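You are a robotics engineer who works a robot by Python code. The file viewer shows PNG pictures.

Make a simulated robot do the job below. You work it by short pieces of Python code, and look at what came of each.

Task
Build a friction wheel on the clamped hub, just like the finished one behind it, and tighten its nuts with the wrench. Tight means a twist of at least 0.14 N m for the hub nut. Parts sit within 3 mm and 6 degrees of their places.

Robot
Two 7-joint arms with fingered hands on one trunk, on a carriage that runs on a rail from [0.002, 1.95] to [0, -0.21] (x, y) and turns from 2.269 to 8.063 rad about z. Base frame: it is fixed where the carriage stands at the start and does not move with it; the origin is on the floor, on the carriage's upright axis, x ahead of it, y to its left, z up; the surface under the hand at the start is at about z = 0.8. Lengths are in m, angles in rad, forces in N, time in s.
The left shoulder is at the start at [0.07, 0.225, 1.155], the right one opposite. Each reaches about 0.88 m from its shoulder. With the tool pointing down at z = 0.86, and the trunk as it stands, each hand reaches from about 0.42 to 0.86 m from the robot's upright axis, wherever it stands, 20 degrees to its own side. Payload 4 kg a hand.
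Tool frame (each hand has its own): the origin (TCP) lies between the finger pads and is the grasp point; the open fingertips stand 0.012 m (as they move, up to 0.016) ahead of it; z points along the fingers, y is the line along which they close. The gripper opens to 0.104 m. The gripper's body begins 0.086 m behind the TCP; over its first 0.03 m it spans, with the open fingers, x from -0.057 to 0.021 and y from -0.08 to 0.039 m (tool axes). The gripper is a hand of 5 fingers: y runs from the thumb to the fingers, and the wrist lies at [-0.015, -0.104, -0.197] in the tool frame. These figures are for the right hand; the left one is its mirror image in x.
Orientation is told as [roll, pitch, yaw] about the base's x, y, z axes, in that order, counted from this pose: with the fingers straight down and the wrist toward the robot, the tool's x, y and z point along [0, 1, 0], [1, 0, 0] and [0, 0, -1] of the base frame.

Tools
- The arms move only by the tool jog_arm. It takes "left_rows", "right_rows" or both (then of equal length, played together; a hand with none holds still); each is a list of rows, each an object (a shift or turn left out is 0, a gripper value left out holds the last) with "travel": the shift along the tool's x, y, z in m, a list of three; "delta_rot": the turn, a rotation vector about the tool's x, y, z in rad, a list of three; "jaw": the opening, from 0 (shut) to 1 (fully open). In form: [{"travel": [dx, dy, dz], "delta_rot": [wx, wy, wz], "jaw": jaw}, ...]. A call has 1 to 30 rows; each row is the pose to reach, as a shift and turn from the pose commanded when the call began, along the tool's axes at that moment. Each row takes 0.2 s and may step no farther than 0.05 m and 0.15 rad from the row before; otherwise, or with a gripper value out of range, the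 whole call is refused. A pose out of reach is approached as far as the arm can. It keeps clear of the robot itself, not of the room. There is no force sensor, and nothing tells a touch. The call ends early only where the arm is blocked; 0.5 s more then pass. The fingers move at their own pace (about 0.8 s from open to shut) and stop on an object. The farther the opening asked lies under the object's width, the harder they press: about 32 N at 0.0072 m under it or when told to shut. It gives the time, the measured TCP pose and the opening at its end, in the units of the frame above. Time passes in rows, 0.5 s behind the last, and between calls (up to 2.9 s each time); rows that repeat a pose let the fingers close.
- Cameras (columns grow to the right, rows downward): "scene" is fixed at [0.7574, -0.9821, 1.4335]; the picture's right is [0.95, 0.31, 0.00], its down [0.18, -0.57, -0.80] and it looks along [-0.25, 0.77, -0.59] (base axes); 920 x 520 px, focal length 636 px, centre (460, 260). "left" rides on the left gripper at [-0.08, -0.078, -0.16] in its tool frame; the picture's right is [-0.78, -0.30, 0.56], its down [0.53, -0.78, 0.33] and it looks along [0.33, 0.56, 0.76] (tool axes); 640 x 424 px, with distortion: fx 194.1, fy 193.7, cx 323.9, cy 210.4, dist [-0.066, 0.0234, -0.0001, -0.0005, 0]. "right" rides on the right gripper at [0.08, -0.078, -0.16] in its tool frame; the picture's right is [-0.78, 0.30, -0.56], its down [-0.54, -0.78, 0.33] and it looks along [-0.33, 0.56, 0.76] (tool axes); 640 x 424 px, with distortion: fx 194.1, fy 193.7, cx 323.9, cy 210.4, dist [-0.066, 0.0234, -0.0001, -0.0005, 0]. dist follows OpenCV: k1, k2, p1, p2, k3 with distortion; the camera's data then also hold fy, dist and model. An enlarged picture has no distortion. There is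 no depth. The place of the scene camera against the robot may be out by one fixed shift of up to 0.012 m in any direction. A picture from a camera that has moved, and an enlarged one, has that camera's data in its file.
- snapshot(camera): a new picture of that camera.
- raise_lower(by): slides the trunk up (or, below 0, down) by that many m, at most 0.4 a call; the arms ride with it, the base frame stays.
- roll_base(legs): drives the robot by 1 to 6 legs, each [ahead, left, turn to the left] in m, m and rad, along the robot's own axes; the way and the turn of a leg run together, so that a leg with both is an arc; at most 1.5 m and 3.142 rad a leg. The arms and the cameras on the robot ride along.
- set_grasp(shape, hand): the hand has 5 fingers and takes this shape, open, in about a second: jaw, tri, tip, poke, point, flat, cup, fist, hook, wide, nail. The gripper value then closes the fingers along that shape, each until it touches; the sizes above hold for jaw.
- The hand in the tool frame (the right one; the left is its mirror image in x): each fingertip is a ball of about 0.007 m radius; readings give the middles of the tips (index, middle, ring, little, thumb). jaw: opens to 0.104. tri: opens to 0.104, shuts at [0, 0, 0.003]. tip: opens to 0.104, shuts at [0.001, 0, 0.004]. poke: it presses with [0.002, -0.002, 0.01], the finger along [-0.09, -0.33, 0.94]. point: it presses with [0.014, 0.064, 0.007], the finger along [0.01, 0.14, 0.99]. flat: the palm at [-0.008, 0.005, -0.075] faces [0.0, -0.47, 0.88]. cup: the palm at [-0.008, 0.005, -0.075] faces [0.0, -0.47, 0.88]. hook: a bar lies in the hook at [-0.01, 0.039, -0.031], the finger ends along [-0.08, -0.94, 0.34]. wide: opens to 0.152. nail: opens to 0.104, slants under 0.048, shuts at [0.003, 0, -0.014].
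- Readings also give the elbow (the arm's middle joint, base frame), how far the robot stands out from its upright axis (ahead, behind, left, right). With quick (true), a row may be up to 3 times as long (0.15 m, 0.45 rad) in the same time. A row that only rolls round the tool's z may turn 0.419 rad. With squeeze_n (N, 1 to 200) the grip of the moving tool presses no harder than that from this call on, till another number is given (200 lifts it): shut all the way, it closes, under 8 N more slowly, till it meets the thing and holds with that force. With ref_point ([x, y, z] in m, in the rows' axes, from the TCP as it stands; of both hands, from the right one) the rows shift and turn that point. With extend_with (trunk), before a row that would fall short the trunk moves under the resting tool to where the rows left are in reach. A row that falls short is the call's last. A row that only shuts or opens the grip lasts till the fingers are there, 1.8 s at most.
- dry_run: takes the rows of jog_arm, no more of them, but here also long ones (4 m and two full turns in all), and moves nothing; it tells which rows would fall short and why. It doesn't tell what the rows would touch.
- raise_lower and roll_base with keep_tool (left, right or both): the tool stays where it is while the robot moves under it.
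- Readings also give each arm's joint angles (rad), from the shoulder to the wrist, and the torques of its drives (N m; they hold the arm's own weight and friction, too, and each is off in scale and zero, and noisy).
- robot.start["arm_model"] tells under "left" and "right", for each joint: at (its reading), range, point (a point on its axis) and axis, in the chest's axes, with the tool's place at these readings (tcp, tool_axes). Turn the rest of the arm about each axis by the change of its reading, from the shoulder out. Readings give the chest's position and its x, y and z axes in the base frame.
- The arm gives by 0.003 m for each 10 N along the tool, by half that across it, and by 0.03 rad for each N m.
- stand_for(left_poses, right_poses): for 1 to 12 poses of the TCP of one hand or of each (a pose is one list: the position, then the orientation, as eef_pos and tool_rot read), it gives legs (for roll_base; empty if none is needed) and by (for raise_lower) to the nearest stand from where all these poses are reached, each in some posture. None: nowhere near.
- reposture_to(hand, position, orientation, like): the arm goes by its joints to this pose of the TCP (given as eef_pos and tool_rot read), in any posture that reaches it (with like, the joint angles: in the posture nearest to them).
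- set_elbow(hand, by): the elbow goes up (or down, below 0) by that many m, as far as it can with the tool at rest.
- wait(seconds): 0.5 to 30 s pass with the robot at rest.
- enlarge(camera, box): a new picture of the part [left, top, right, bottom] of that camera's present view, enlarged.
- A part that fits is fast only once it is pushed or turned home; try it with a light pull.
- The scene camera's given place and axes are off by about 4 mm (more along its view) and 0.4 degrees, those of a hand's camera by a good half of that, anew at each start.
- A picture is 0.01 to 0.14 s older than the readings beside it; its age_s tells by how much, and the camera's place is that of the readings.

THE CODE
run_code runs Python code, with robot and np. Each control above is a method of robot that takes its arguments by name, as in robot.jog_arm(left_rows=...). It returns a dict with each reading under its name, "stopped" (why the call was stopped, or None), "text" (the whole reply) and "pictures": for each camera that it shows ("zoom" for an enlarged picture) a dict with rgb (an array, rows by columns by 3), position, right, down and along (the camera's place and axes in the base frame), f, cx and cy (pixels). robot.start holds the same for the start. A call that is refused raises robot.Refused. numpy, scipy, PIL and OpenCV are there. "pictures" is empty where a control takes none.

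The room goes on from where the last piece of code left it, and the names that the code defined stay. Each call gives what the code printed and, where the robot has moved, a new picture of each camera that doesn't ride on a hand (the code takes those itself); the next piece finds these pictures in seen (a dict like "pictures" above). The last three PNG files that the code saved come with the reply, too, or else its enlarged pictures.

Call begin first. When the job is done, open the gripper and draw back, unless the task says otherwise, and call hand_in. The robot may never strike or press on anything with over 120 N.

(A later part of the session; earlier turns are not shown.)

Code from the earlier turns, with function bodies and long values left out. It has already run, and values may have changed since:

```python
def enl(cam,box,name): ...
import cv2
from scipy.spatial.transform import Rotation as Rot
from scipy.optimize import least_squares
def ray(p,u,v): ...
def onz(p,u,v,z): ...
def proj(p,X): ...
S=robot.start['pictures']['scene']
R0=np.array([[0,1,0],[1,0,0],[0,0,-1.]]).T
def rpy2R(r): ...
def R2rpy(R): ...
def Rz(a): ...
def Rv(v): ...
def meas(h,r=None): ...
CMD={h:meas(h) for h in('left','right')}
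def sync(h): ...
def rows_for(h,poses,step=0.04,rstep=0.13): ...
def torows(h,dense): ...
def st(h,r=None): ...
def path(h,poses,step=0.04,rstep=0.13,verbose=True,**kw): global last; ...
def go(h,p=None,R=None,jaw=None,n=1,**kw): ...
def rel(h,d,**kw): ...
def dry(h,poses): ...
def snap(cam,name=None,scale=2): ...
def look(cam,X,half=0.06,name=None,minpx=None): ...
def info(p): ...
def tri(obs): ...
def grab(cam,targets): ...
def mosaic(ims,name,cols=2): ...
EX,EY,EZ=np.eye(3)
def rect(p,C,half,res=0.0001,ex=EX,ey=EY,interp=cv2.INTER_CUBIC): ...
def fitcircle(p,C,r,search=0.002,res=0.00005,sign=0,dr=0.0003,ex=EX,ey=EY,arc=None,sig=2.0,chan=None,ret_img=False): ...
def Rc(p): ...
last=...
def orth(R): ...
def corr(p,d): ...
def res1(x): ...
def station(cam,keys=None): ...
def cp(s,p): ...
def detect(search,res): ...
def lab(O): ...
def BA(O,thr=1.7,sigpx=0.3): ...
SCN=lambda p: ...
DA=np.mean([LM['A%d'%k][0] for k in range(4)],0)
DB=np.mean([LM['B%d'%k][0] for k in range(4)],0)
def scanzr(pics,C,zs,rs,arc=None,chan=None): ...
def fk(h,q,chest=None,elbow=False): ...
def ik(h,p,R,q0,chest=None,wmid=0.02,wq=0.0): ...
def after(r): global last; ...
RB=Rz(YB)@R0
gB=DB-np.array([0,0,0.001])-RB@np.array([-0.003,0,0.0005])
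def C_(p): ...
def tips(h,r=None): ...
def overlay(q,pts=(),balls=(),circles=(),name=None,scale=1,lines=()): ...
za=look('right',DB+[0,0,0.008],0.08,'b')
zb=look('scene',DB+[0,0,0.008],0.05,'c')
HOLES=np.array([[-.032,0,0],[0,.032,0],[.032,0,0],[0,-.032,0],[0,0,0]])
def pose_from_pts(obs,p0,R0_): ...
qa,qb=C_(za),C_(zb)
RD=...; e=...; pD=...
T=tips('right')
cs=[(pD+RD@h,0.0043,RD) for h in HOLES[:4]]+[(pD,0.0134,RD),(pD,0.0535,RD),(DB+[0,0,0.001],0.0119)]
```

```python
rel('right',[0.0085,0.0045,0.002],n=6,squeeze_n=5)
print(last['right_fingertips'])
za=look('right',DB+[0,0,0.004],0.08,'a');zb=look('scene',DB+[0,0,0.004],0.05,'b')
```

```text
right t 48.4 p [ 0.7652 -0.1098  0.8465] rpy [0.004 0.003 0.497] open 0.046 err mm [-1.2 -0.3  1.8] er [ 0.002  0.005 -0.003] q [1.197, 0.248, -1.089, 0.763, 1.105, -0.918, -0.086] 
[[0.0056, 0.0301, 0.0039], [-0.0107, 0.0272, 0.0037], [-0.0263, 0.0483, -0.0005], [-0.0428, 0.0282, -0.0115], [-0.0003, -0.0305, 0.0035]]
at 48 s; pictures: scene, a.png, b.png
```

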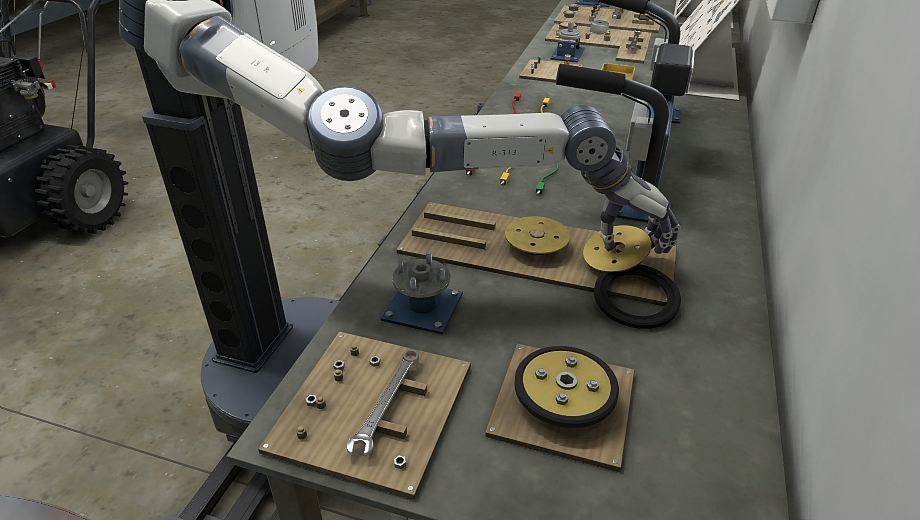

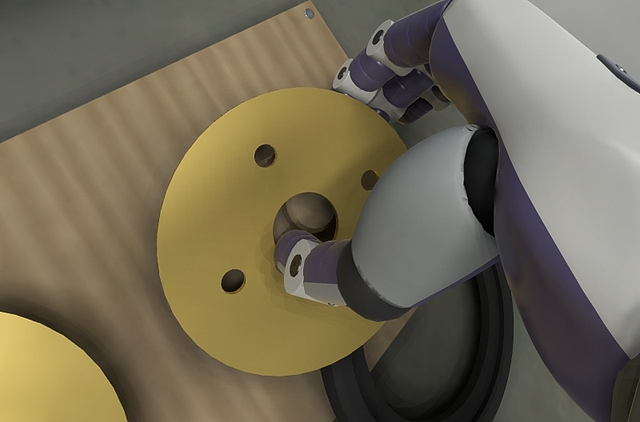

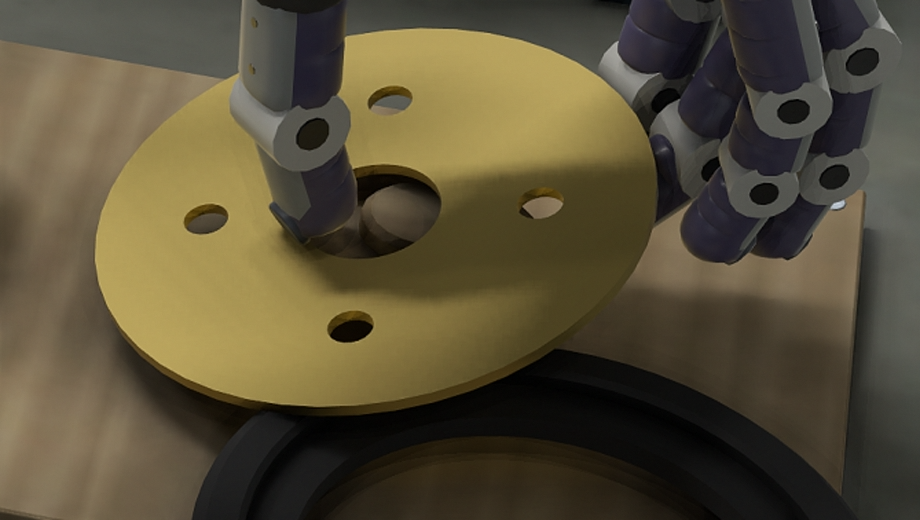

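```python
p=CMD['right'][0]
path('right',[(p+[0,0,0.002*min(i,3)/3],RB,j) for i,j in enumerate((0.34,0.38,0.42,0.46,0.50,0.54,0.58,0.58))])
print(last['right_fingertips'])
za=look('right',DB+[0,0,0.004],0.08,'a');zb=look('scene',DB+[0,0,0.004],0.05,'b')
```

```text
right t 51.7 p [ 0.7666 -0.1097  0.8449] rpy [ 0.003 -0.001  0.496] open 0.0872 err mm [ 0.2 -0.2 -1.8] er [ 0.003  0.001 -0.004] q [1.196, 0.25, -1.089, 0.766, 1.103, -0.915, -0.086] 
[[0.0061, 0.0507, 0.0044], [-0.0109, 0.0515, 0.0034], [-0.027, 0.052, -0.0002], [-0.043, 0.0511, -0.0162], [0.0, -0.0521, 0.0039]]
at 52 s; pictures: scene, a.png, b.png
```

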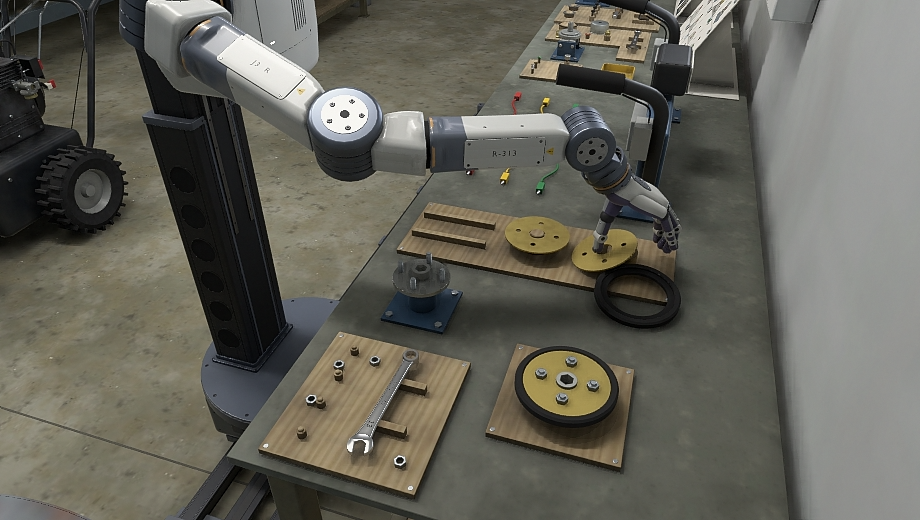

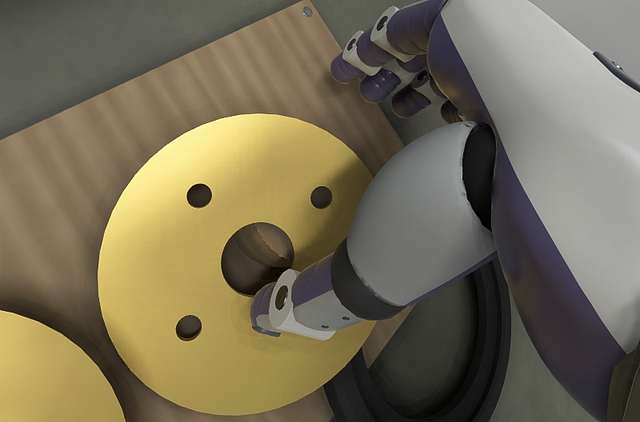

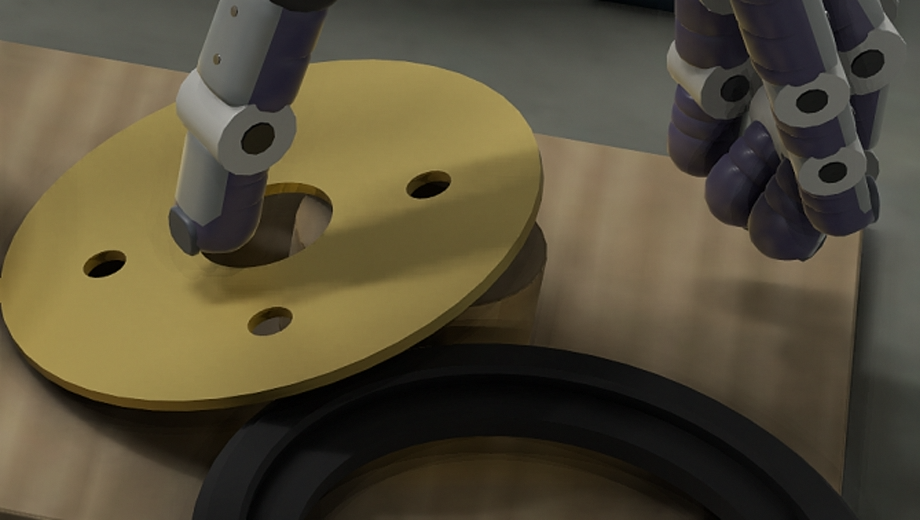

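```python
rel('right',[0,0,0.05],n=4)
za=look('right',DB+[-0.03,-0.005,0],0.08,'a');zb=look('scene',DB+[-0.02,-0.02,-0.005],0.07,'b')
```

```text
right t 53.0 p [ 0.7666 -0.1091  0.8962] rpy [ 0.003 -0.001  0.496] open 0.0872 err mm [ 0.2  0.4 -0.5] er [ 0.003  0.001 -0.004] q [1.253, 0.278, -1.068, 0.843, 1.096, -1.011, -0.038]
at 53 s; pictures: scene, a.png, b.png
```

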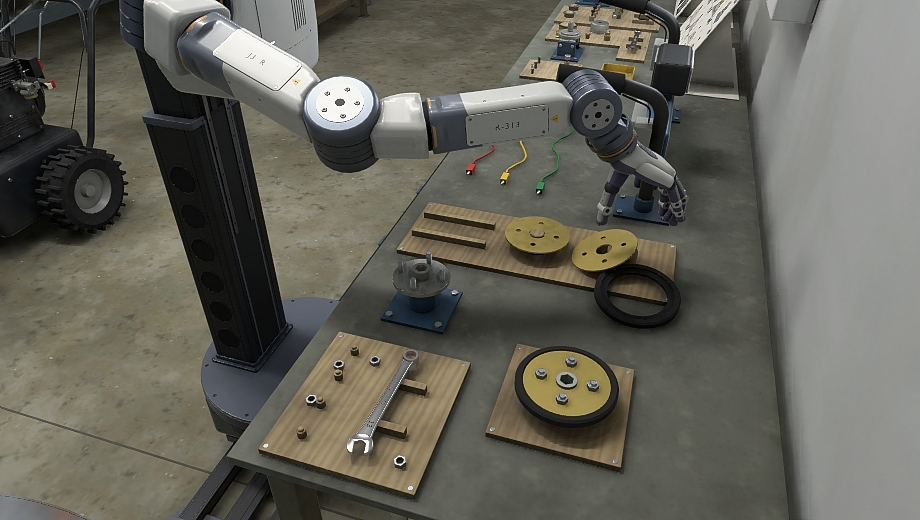

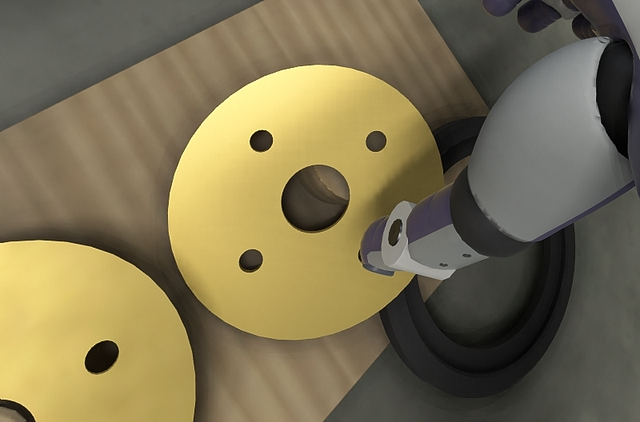

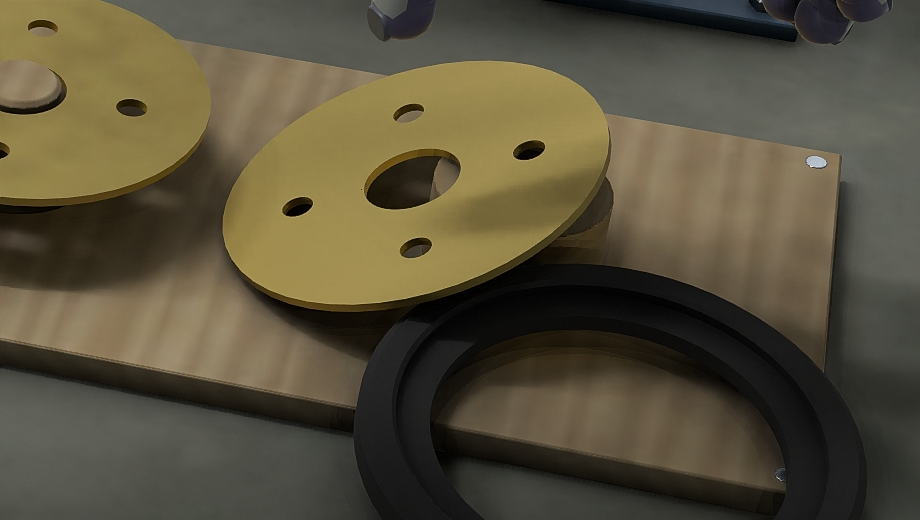

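```python
def discfit0(qs,clicks,p0,Rg):
    return pose_from_pts([(qs[i],HOLES[k],uv) for i,k,uv in clicks],p0,Rg)
qa,qb=C_(za),C_(zb)
pB2,RB2,e=discfit0([qa,qb],[(0,0,(251,260)),(0,1,(261,141)),(0,2,(376,141)),(0,4,(315,199)),(1,0,(298,207)),(1,1,(408,113)),(1,2,(529,150)),(1,3,(416,248)),(1,4,(412,179))],DB,np.eye(3))
print(pB2,Rot.from_matrix(RB2).as_rotvec(),RB2[:,2],e)
path('right',[([0.70,-0.2,1.0],RB,None),([0.46,-0.45,1.08],Rz(0.5)@R0,None)])
PL=np.array([0.56,-0.12,1.0]);v=PL-S['position'];v/=np.linalg.norm(v)
zt=-EZ+v*(v@EZ);zt/=np.linalg.norm(zt);RL=np.stack([v,np.cross(zt,v),zt],1);print(R2rpy(RL))
print(dry('left',[([0.48,0.0,1.12],R0,None),(PL,RL,None)]))
```

```text
[ 0.7297 -0.1211  0.8304] [ 0.0345 -0.4096  0.1613] [-0.3937 -0.0659  0.9169] [ 0.5684 -0.2116  0.6231 -0.6542  0.1249 -0.683   1.3802 -1.3775 -0.7602  0.1303 -0.5239  0.0893 -0.7951  0.1405 -0.2889  0.1355 -0.5084 -0.0609]
right t 56.2 p [ 0.4597 -0.4508  1.0797] rpy [ 0.003 -0.003  0.496] open 0.0872 err mm [-0.3 -0.8 -0.3] er [ 0.004 -0.001 -0.004] q [1.047, 1.634, -0.75, 1.834, 1.855, -1.222, -0.274] 
[-0.4557  0.      0.2251]
every row is in reach
left fingertips at the last pose, as now bent (base frame): [[0.617, -0.113, 0.999], [0.615, -0.098, 0.991], [0.612, -0.082, 0.987], [0.604, -0.061, 0.997], [0.502, -0.134, 0.998]]
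at 56 s; pictures: scene
```

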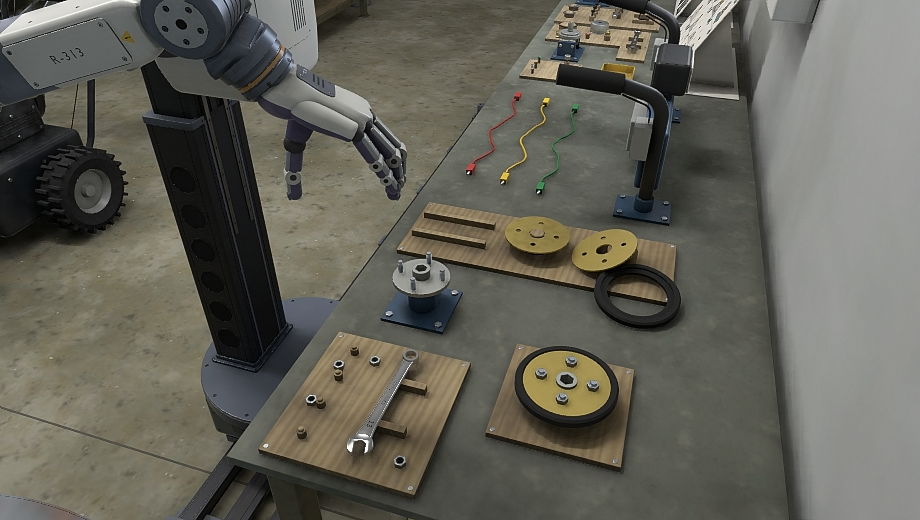

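```python
path('left',[([0.48,0.0,1.14],R0,None),(PL,RL,None)])
def profile(h,label,half=0.075):
    t,R=meas(h)
    z=C_(look('scene',t-0.03*R[:,2],0.06))
    im,n=rect(z,t-0.02*R[:,2],0.085,0.0002,ex=R[:,1],ey=-R[:,2])
    im=np.ascontiguousarray(im[200:-190])
    for f in last[h+'_fingertips']:
        cv2.circle(im,(int(n+f[1]/0.0002),int(n-200+(f[2]+0.02)/0.0002)),35,(0,255,0),1)
    cv2.line(im,(0,n-100),(2*n,n-100),(255,0,0),1)
    cv2.putText(im,label,(5,20),0,0.7,(255,255,0),2)
    print(label,last[h+'_opening'],last[h+'_fingertips'])
    return im
ims=[]
after(robot.set_grasp(shape='wide',hand='left'))
for j in (0.835,0.70):
    go('left',jaw=j,n=3,verbose=False);ims.append(profile('left','wide %.2f'%j))
after(robot.set_grasp(shape='nail',hand='left'))
for j in (1.0,0.22,0.12):
    go('left',jaw=j,n=3,verbose=False);ims.append(profile('left','nail %.2f'%j))
after(robot.set_grasp(shape='tri',hand='left'))
for j in (0.12,):
    go('left',jaw=j,n=3,verbose=False);ims.append(profile('left','tri %.2f'%j))
mosaic(ims,'a',2)
```

```text
left t 59.6 p [ 0.5581 -0.1191  0.9994] rpy [-0.455  0.     0.224] open 0.104 err mm [-1.9  0.9 -0.6] er [ 0.001  0.    -0.001] q [1.51, 0.201, -1.496, 1.749, 0.791, -1.395, 1.963] 
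wide 0.83 0.1257 [[-0.0057, 0.0702, -0.0042], [0.011, 0.0713, -0.002], [0.0278, 0.0718, -0.0067], [0.0433, 0.0684, -0.0263], [0.0006, -0.0704, -0.005]]
wide 0.70 0.0975 [[-0.0056, 0.0597, 0.0017], [0.0108, 0.0596, 0.0025], [0.0267, 0.0607, -0.0007], [0.0427, 0.0578, -0.0206], [0.0002, -0.0602, 0.001]]
nail 1.00 0.0915 [[-0.0014, 0.0579, 0.0021], [0.0092, -0.003, -0.0473], [0.0252, -0.007, -0.0551], [0.0359, -0.0081, -0.0609], [-0.0006, -0.06, 0.0017]]
nail 0.22 0.0236 [[-0.0015, 0.019, -0.0133], [0.0091, -0.0039, -0.0465], [0.0252, -0.007, -0.0551], [0.0371, -0.0079, -0.0617], [-0.0018, -0.0189, -0.0147]]
nail 0.12 0.0121 [[-0.0038, 0.0136, -0.0141], [0.0091, -0.0039, -0.0465], [0.0252, -0.007, -0.0551], [0.0353, -0.0078, -0.0608], [-0.002, -0.0143, -0.0147]]
tri 0.12 0.0107 [[-0.0085, 0.0133, 0.004], [0.0089, 0.013, 0.0041], [0.0252, -0.007, -0.0551], [0.0361, -0.0082, -0.0625], [0.0006, -0.0147, 0.0036]]
at 72 s; pictures: scene, a.png
```

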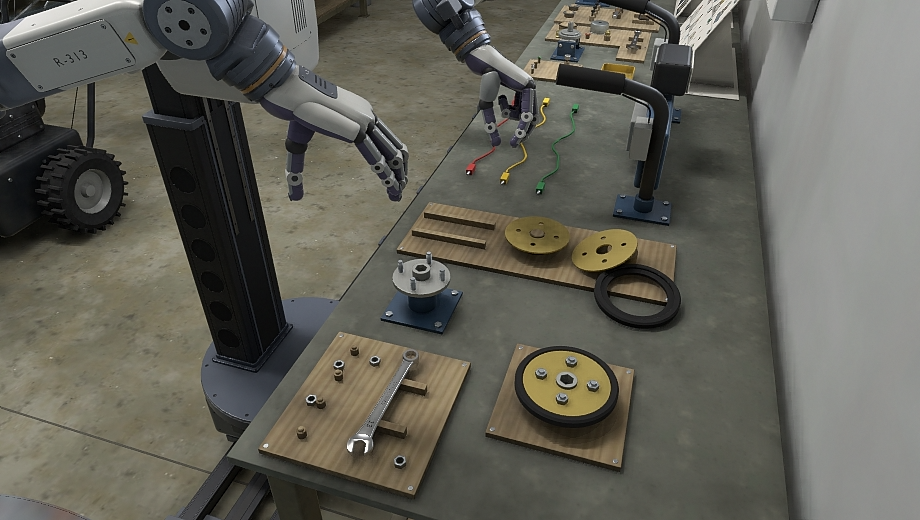

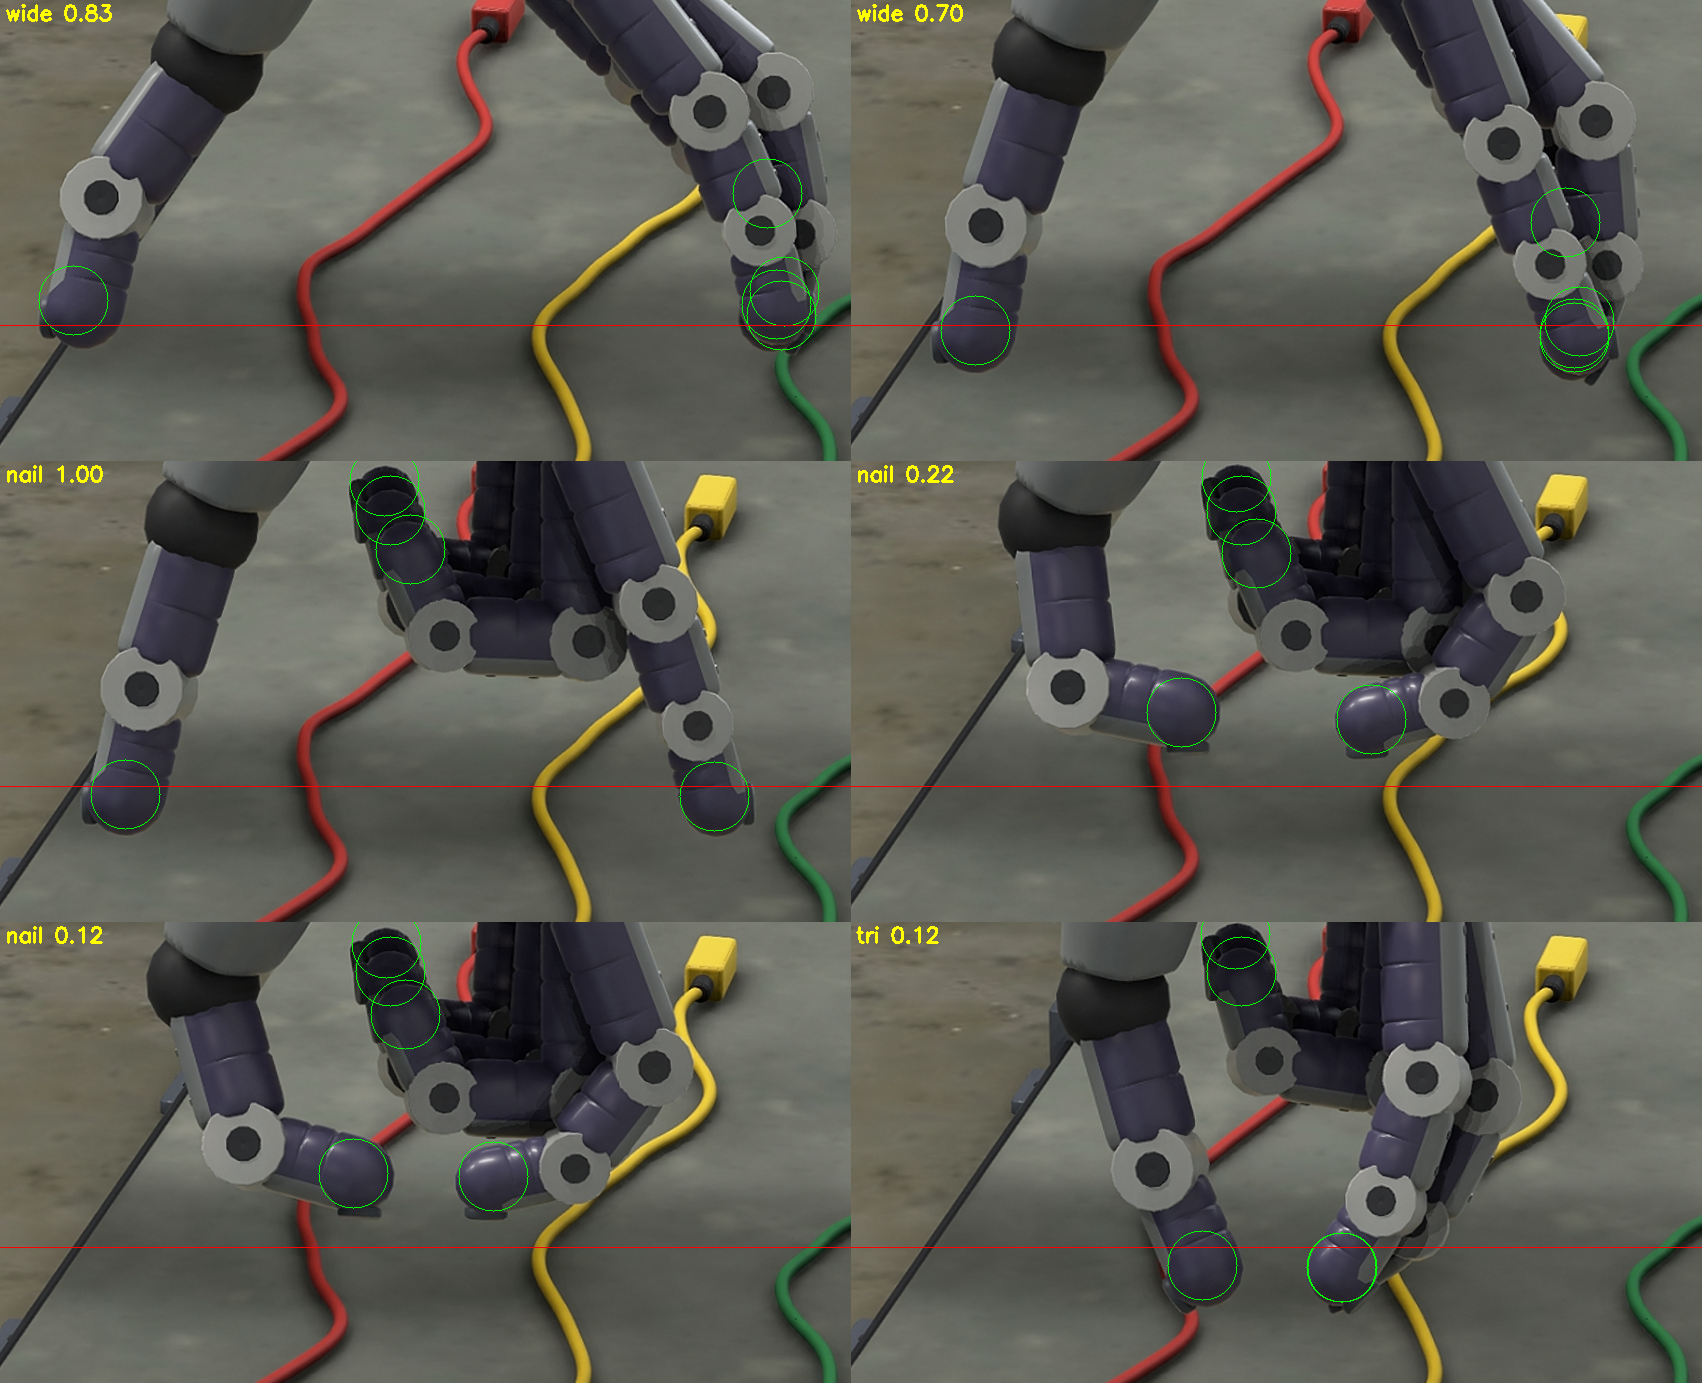

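```python
path('left',[([0.48,0.0,1.14],R0,None),([0.45,0.25,1.15],R0,None)])
YA=0.785;RA=Rz(YA)@R0
gA=DA-np.array([0,0,0.001])+[0,0,0.001]-RA@np.array([-0.003,0,-0.004]);print(gA)
path('right',[([0.55,-0.25,1.0],RA,0.85),(gA+[0,0,0.07],RA,0.85),(gA+[0,0,0.02],RA,0.85,3),(gA,RA,0.83,4),(gA,RA,0.77,2)])
za=look('right',DA,0.09);zb=look('scene',DA,0.05)
T=tips('right');print(T-DA,last['right_fingertips'])
overlay(C_(za),balls=[(t,0.007) for t in T],circles=[(DA,0.0535)],name='a',scale=2)
overlay(C_(zb),balls=[(t,0.007) for t in T],circles=[(DA,0.0535)],name='b');
```

```text
left t 75.5 p [0.4491 0.2498 1.1503] rpy [ 0.    -0.002  0.001] open 0.0106 err mm [-0.9 -0.2  0.3] er [ 0.    -0.002  0.001] q [1.859, 1.162, -1.246, 2.224, 1.454, -1.649, 1.035] 
[ 0.617  -0.1141  0.8301]
right t 80.9 p [ 0.6162 -0.1145  0.8284] rpy [0.001 0.001 0.788] open 0.1161 err mm [-0.8 -0.4 -1.7] er [-0.     0.001  0.003] q [0.979, 0.627, -1.112, 1.524, 1.107, -0.979, -0.016] 
[[ 0.0391  0.0532 -0.0039]
 [ 0.0509  0.0412 -0.0065]
 [ 0.063   0.0297 -0.0024]
 [ 0.0699  0.0149  0.016 ]
 [-0.0495 -0.0448 -0.0042]] [[0.0065, 0.0661, -0.0019], [-0.0103, 0.0659, 0.0007], [-0.027, 0.0663, -0.0034], [-0.0423, 0.0606, -0.0218], [0.0002, -0.0659, -0.0014]]
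at 81 s; pictures: scene, a.png, b.png
```

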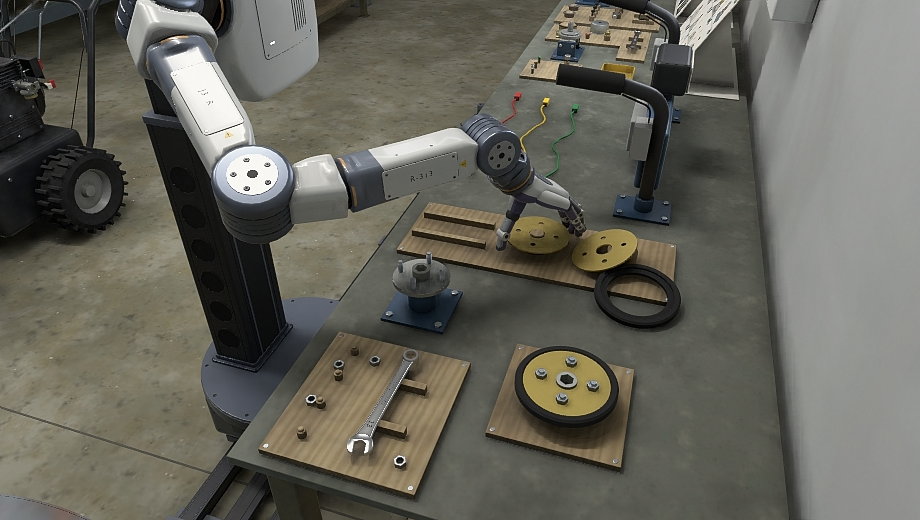

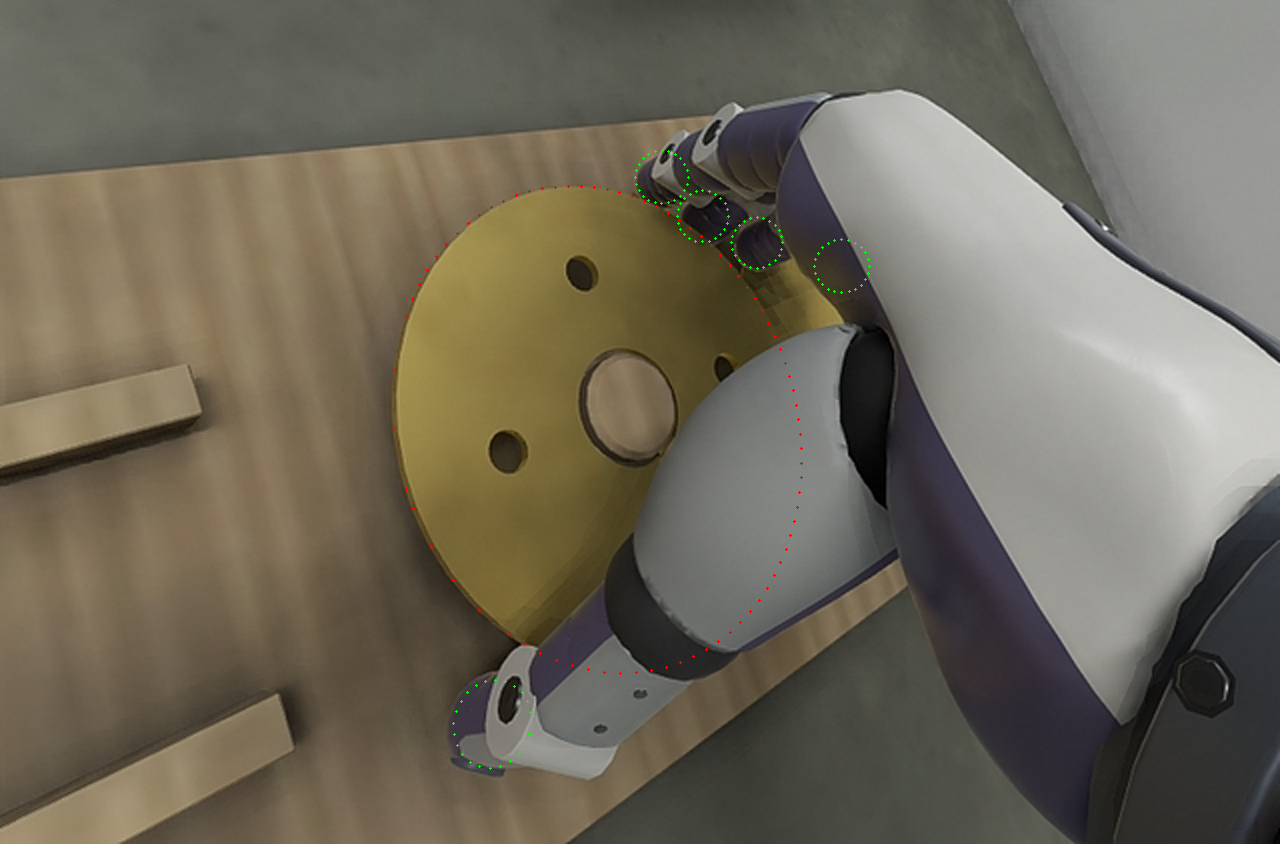

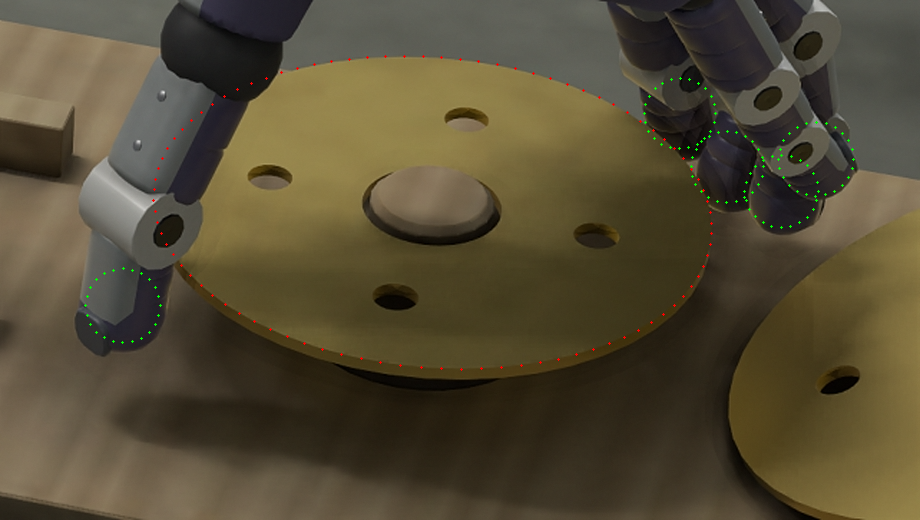

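```python
path('right',[(gA,RA,0.65,1),(gA,RA,None,3)],squeeze_n=8)
print(last['right_fingertips'])
z1_=look('scene',DA,0.05)
rel('right',[0,0,0.003],n=3)
print(last['right_fingertips'])
z2_=look('scene',DA,0.05)
mosaic([z1_,z2_],'a',1);za=look('right',DA,0.08,'b')
```

```text
right t 82.9 p [ 0.6169 -0.1141  0.8304] rpy [-0.001 -0.002  0.787] open 0.1029 err mm [-0.1  0.   0.3] er [ 0.001 -0.002  0.002] q [0.981, 0.625, -1.11, 1.524, 1.11, -0.981, -0.016] 
[[0.0073, 0.0602, 0.0017], [-0.0114, 0.0557, 0.0038], [-0.0269, 0.054, -0.0007], [-0.0433, 0.0512, -0.0163], [-0.0007, -0.0625, 0.0008]]
right t 84.0 p [ 0.6163 -0.1141  0.8329] rpy [-0.001  0.004  0.786] open 0.1022 err mm [-0.7  0.  -0.2] er [-0.004  0.002  0.001] q [0.984, 0.627, -1.11, 1.527, 1.108, -0.988, -0.012] 
[[0.0076, 0.0592, 0.0031], [-0.0108, 0.0548, 0.0035], [-0.0266, 0.0528, 0.0001], [-0.0433, 0.0512, -0.0163], [-0.0008, -0.0595, 0.0009]]
at 84 s; pictures: scene, a.png, b.png
```

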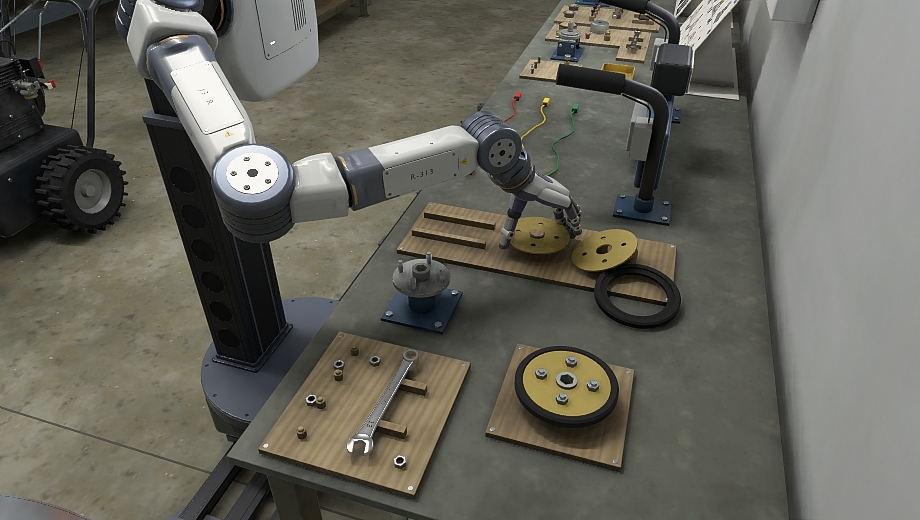

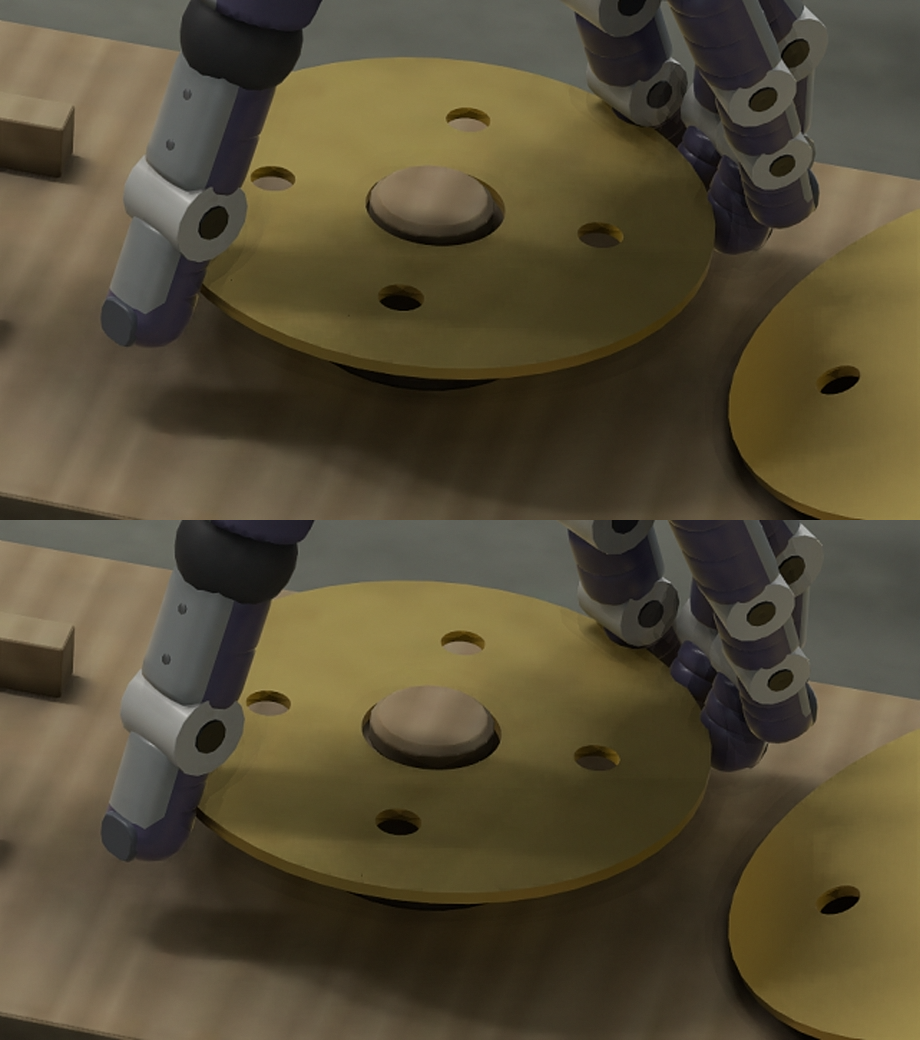

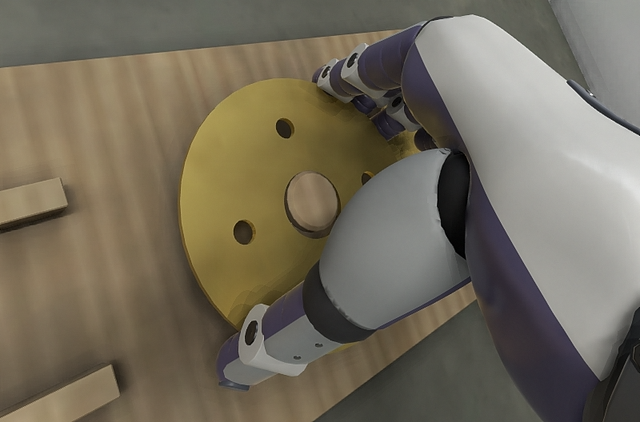

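```python
ims=[]
for i in range(2):
    rel('right',[0,0,0.002],n=2)
    print(last['right_fingertips'])
    ims.append(look('scene',DA,0.05))
mosaic(ims,'a',1)
```

```text
right t 84.7 p [ 0.617  -0.1148  0.8327] rpy [0.001 0.006 0.786] open 0.1021 err mm [ 0.  -0.7 -2.4] er [-0.004  0.005  0.001] q [0.986, 0.627, -1.108, 1.527, 1.112, -0.99, -0.014] 
[[0.0059, 0.0586, 0.0016], [-0.0108, 0.0548, 0.0035], [-0.0266, 0.0528, 0.0001], [-0.0433, 0.0512, -0.0163], [-0.0008, -0.0595, 0.0009]]
right t 85.6 p [ 0.6156 -0.1139  0.8357] rpy [-0.001  0.006  0.786] open 0.1018 err mm [-1.4  0.2 -1.4] er [-0.005  0.004  0.001] q [0.988, 0.628, -1.107, 1.534, 1.11, -0.995, -0.007] 
[[0.0059, 0.0588, 0.0025], [-0.0108, 0.0548, 0.0035], [-0.0266, 0.0528, 0.0001], [-0.0433, 0.0512, -0.0163], [0.0002, -0.059, 0.002]]
at 86 s; pictures: scene, a.png
```

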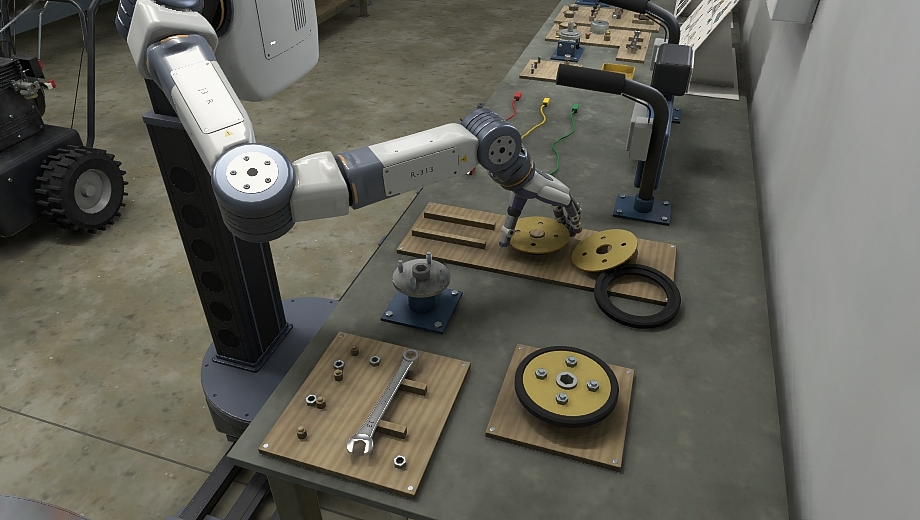

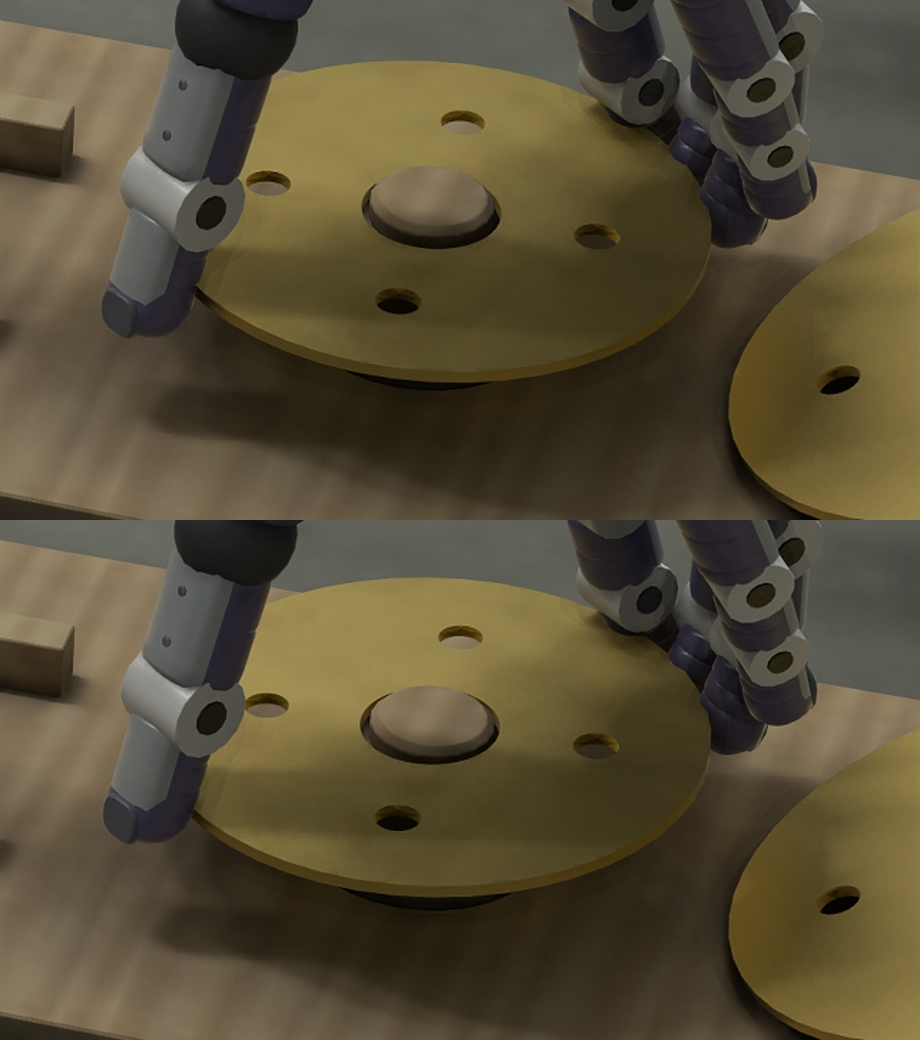

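```python
ims=[]
rel('right',[0,0,0.002],n=2)
print(last['right_fingertips'],last['right_joint torques'])
ims.append(look('scene',DA,0.05))
after_=robot.wait(seconds=2);last=after_;st('right');print(last['right_fingertips'],last['right_joint torques'])
ims.append(look('scene',DA,0.05))
mosaic(ims,'a',1)
zl=look('left',DA,0.07,'b')
```

```text
right t 86.5 p [ 0.6188 -0.1133  0.8393] rpy [-0.001  0.004  0.786] open 0.0954 err mm [1.8 0.8 0.2] er [-0.004  0.002  0.001] q [0.993, 0.628, -1.105, 1.536, 1.114, -1.0, -0.009] 
[[0.0059, 0.0588, 0.0025], [-0.0107, 0.054, 0.0038], [-0.0271, 0.0524, 0.0], [-0.0433, 0.0512, -0.0163], [-0.0001, -0.0568, 0.0018]] [14.55, 4.33, 7.1, 1.0, -0.2, -0.33, -0.14]
right t 88.5 p [ 0.6167 -0.1135  0.8388] rpy [-0.001  0.004  0.787] open 0.0954 err mm [-0.3  0.6 -0.3] er [-0.004  0.002  0.002] q [0.993, 0.63, -1.105, 1.536, 1.112, -1.002, -0.007] 
[[0.0058, 0.0569, 0.003], [-0.0104, 0.0543, 0.004], [-0.028, 0.0503, -0.0002], [-0.0433, 0.0512, -0.0163], [0.0002, -0.056, 0.0028]] [14.43, 3.15, 7.47, 1.97, 0.12, 0.45, -0.09]
at 89 s; pictures: scene, a.png, b.png
```

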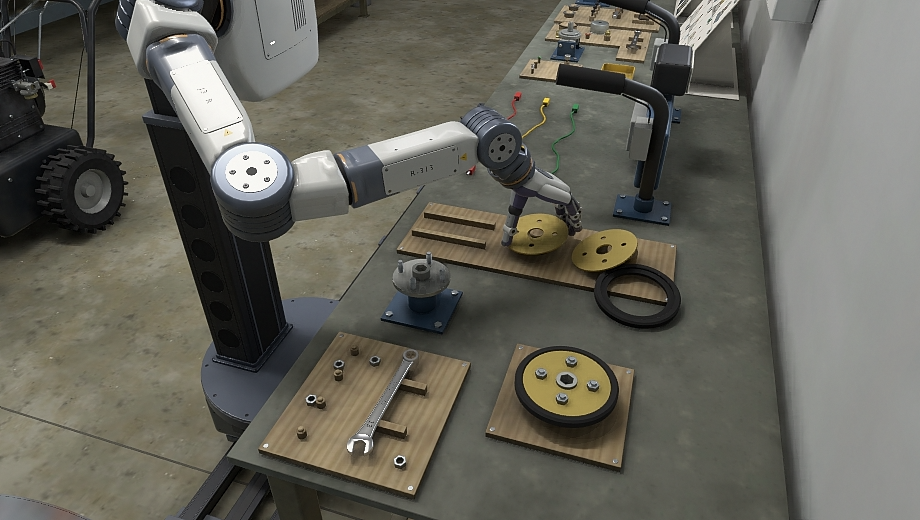

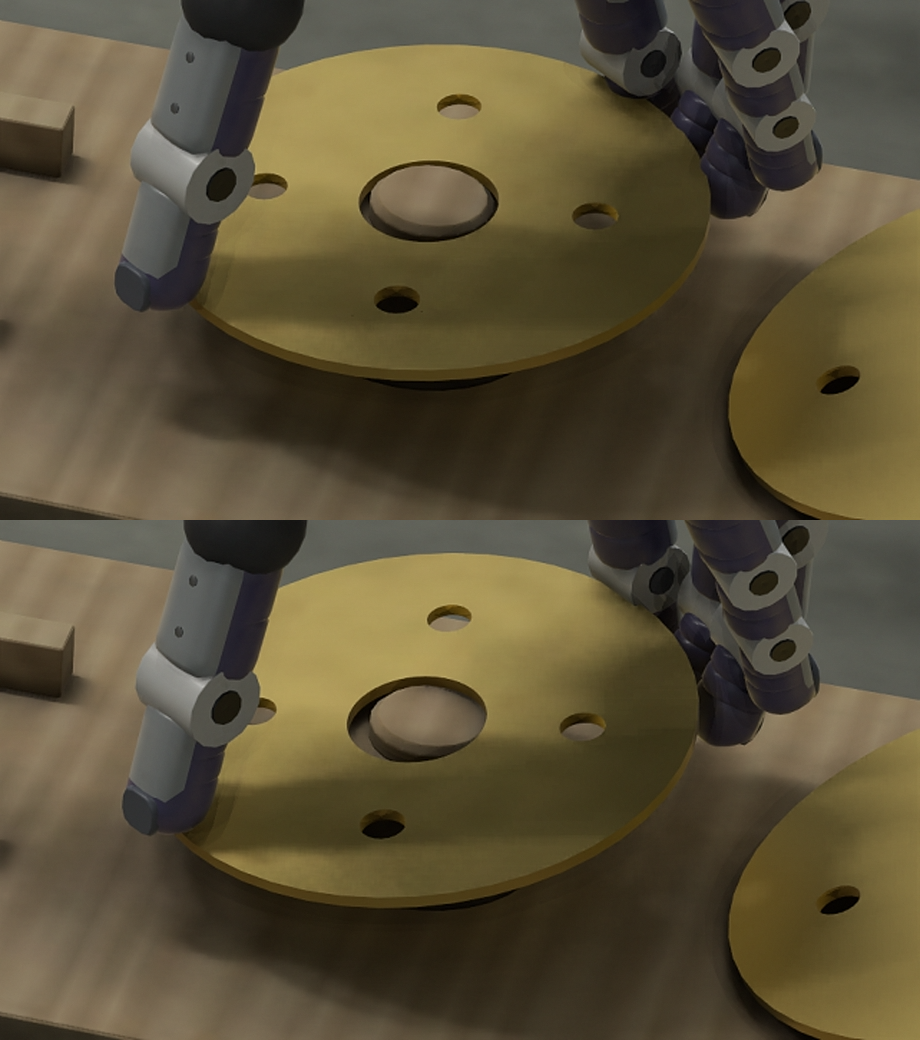

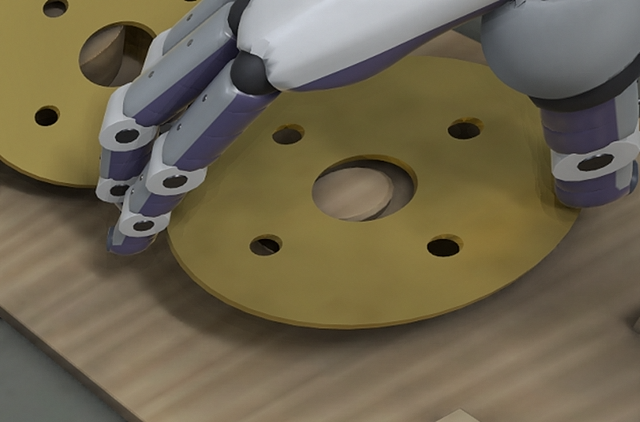

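```python
p=CMD['right'][0]
path('right',[(p+[0,0,0.001],RA,0.72,2),(p+[0,0,0.001],RA,0.82,2)])
z1_=look('scene',DA,0.05)
rel('right',[0,0,0.06],n=3)
after(robot.set_grasp(shape='tri',hand='right'))
for j in (0.46,0.385,0.33):
    go('right',jaw=j,n=3,verbose=False);print(j,last['right_opening'],last['right_fingertips'])
z2_=look('scene',CMD['right'][0]+[0,0,0.02],0.05)
mosaic([z1_,z2_],'a',1)
za=look('right',pB2,0.08,'b')
```

```text
right t 90.3 p [ 0.6159 -0.1145  0.8385] rpy [-0.001  0.001  0.787] open 0.1249 err mm [-1.1 -0.4 -1.6] er [-0.001 -0.     0.002] q [0.99, 0.632, -1.105, 1.538, 1.112, -0.998, -0.007] 
right t 91.4 p [ 0.6149 -0.114   0.8997] rpy [-0.001  0.001  0.787] open 0.1249 err mm [-2.1  0.1 -0.4] er [-0.001 -0.     0.002] q [1.087, 0.651, -1.084, 1.599, 1.169, -1.105, 0.037] 
0.46 0.0483 [[0.0085, 0.0303, 0.0038], [-0.0089, 0.0312, 0.0042], [-0.0253, -0.0068, -0.0546], [-0.0363, -0.0081, -0.0619], [-0.0001, -0.0314, 0.0031]]
0.385 0.0407 [[0.0093, 0.0267, 0.004], [-0.0086, 0.0262, 0.0042], [-0.0253, -0.0068, -0.0546], [-0.0366, -0.0071, -0.0621], [0.0002, -0.028, 0.003]]
0.33 0.0355 [[0.0088, 0.0241, 0.0045], [-0.0091, 0.024, 0.0037], [-0.0253, -0.0068, -0.0546], [-0.0353, -0.0087, -0.0617], [-0.0001, -0.0247, 0.0024]]
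at 97 s; pictures: scene, a.png, b.png
```

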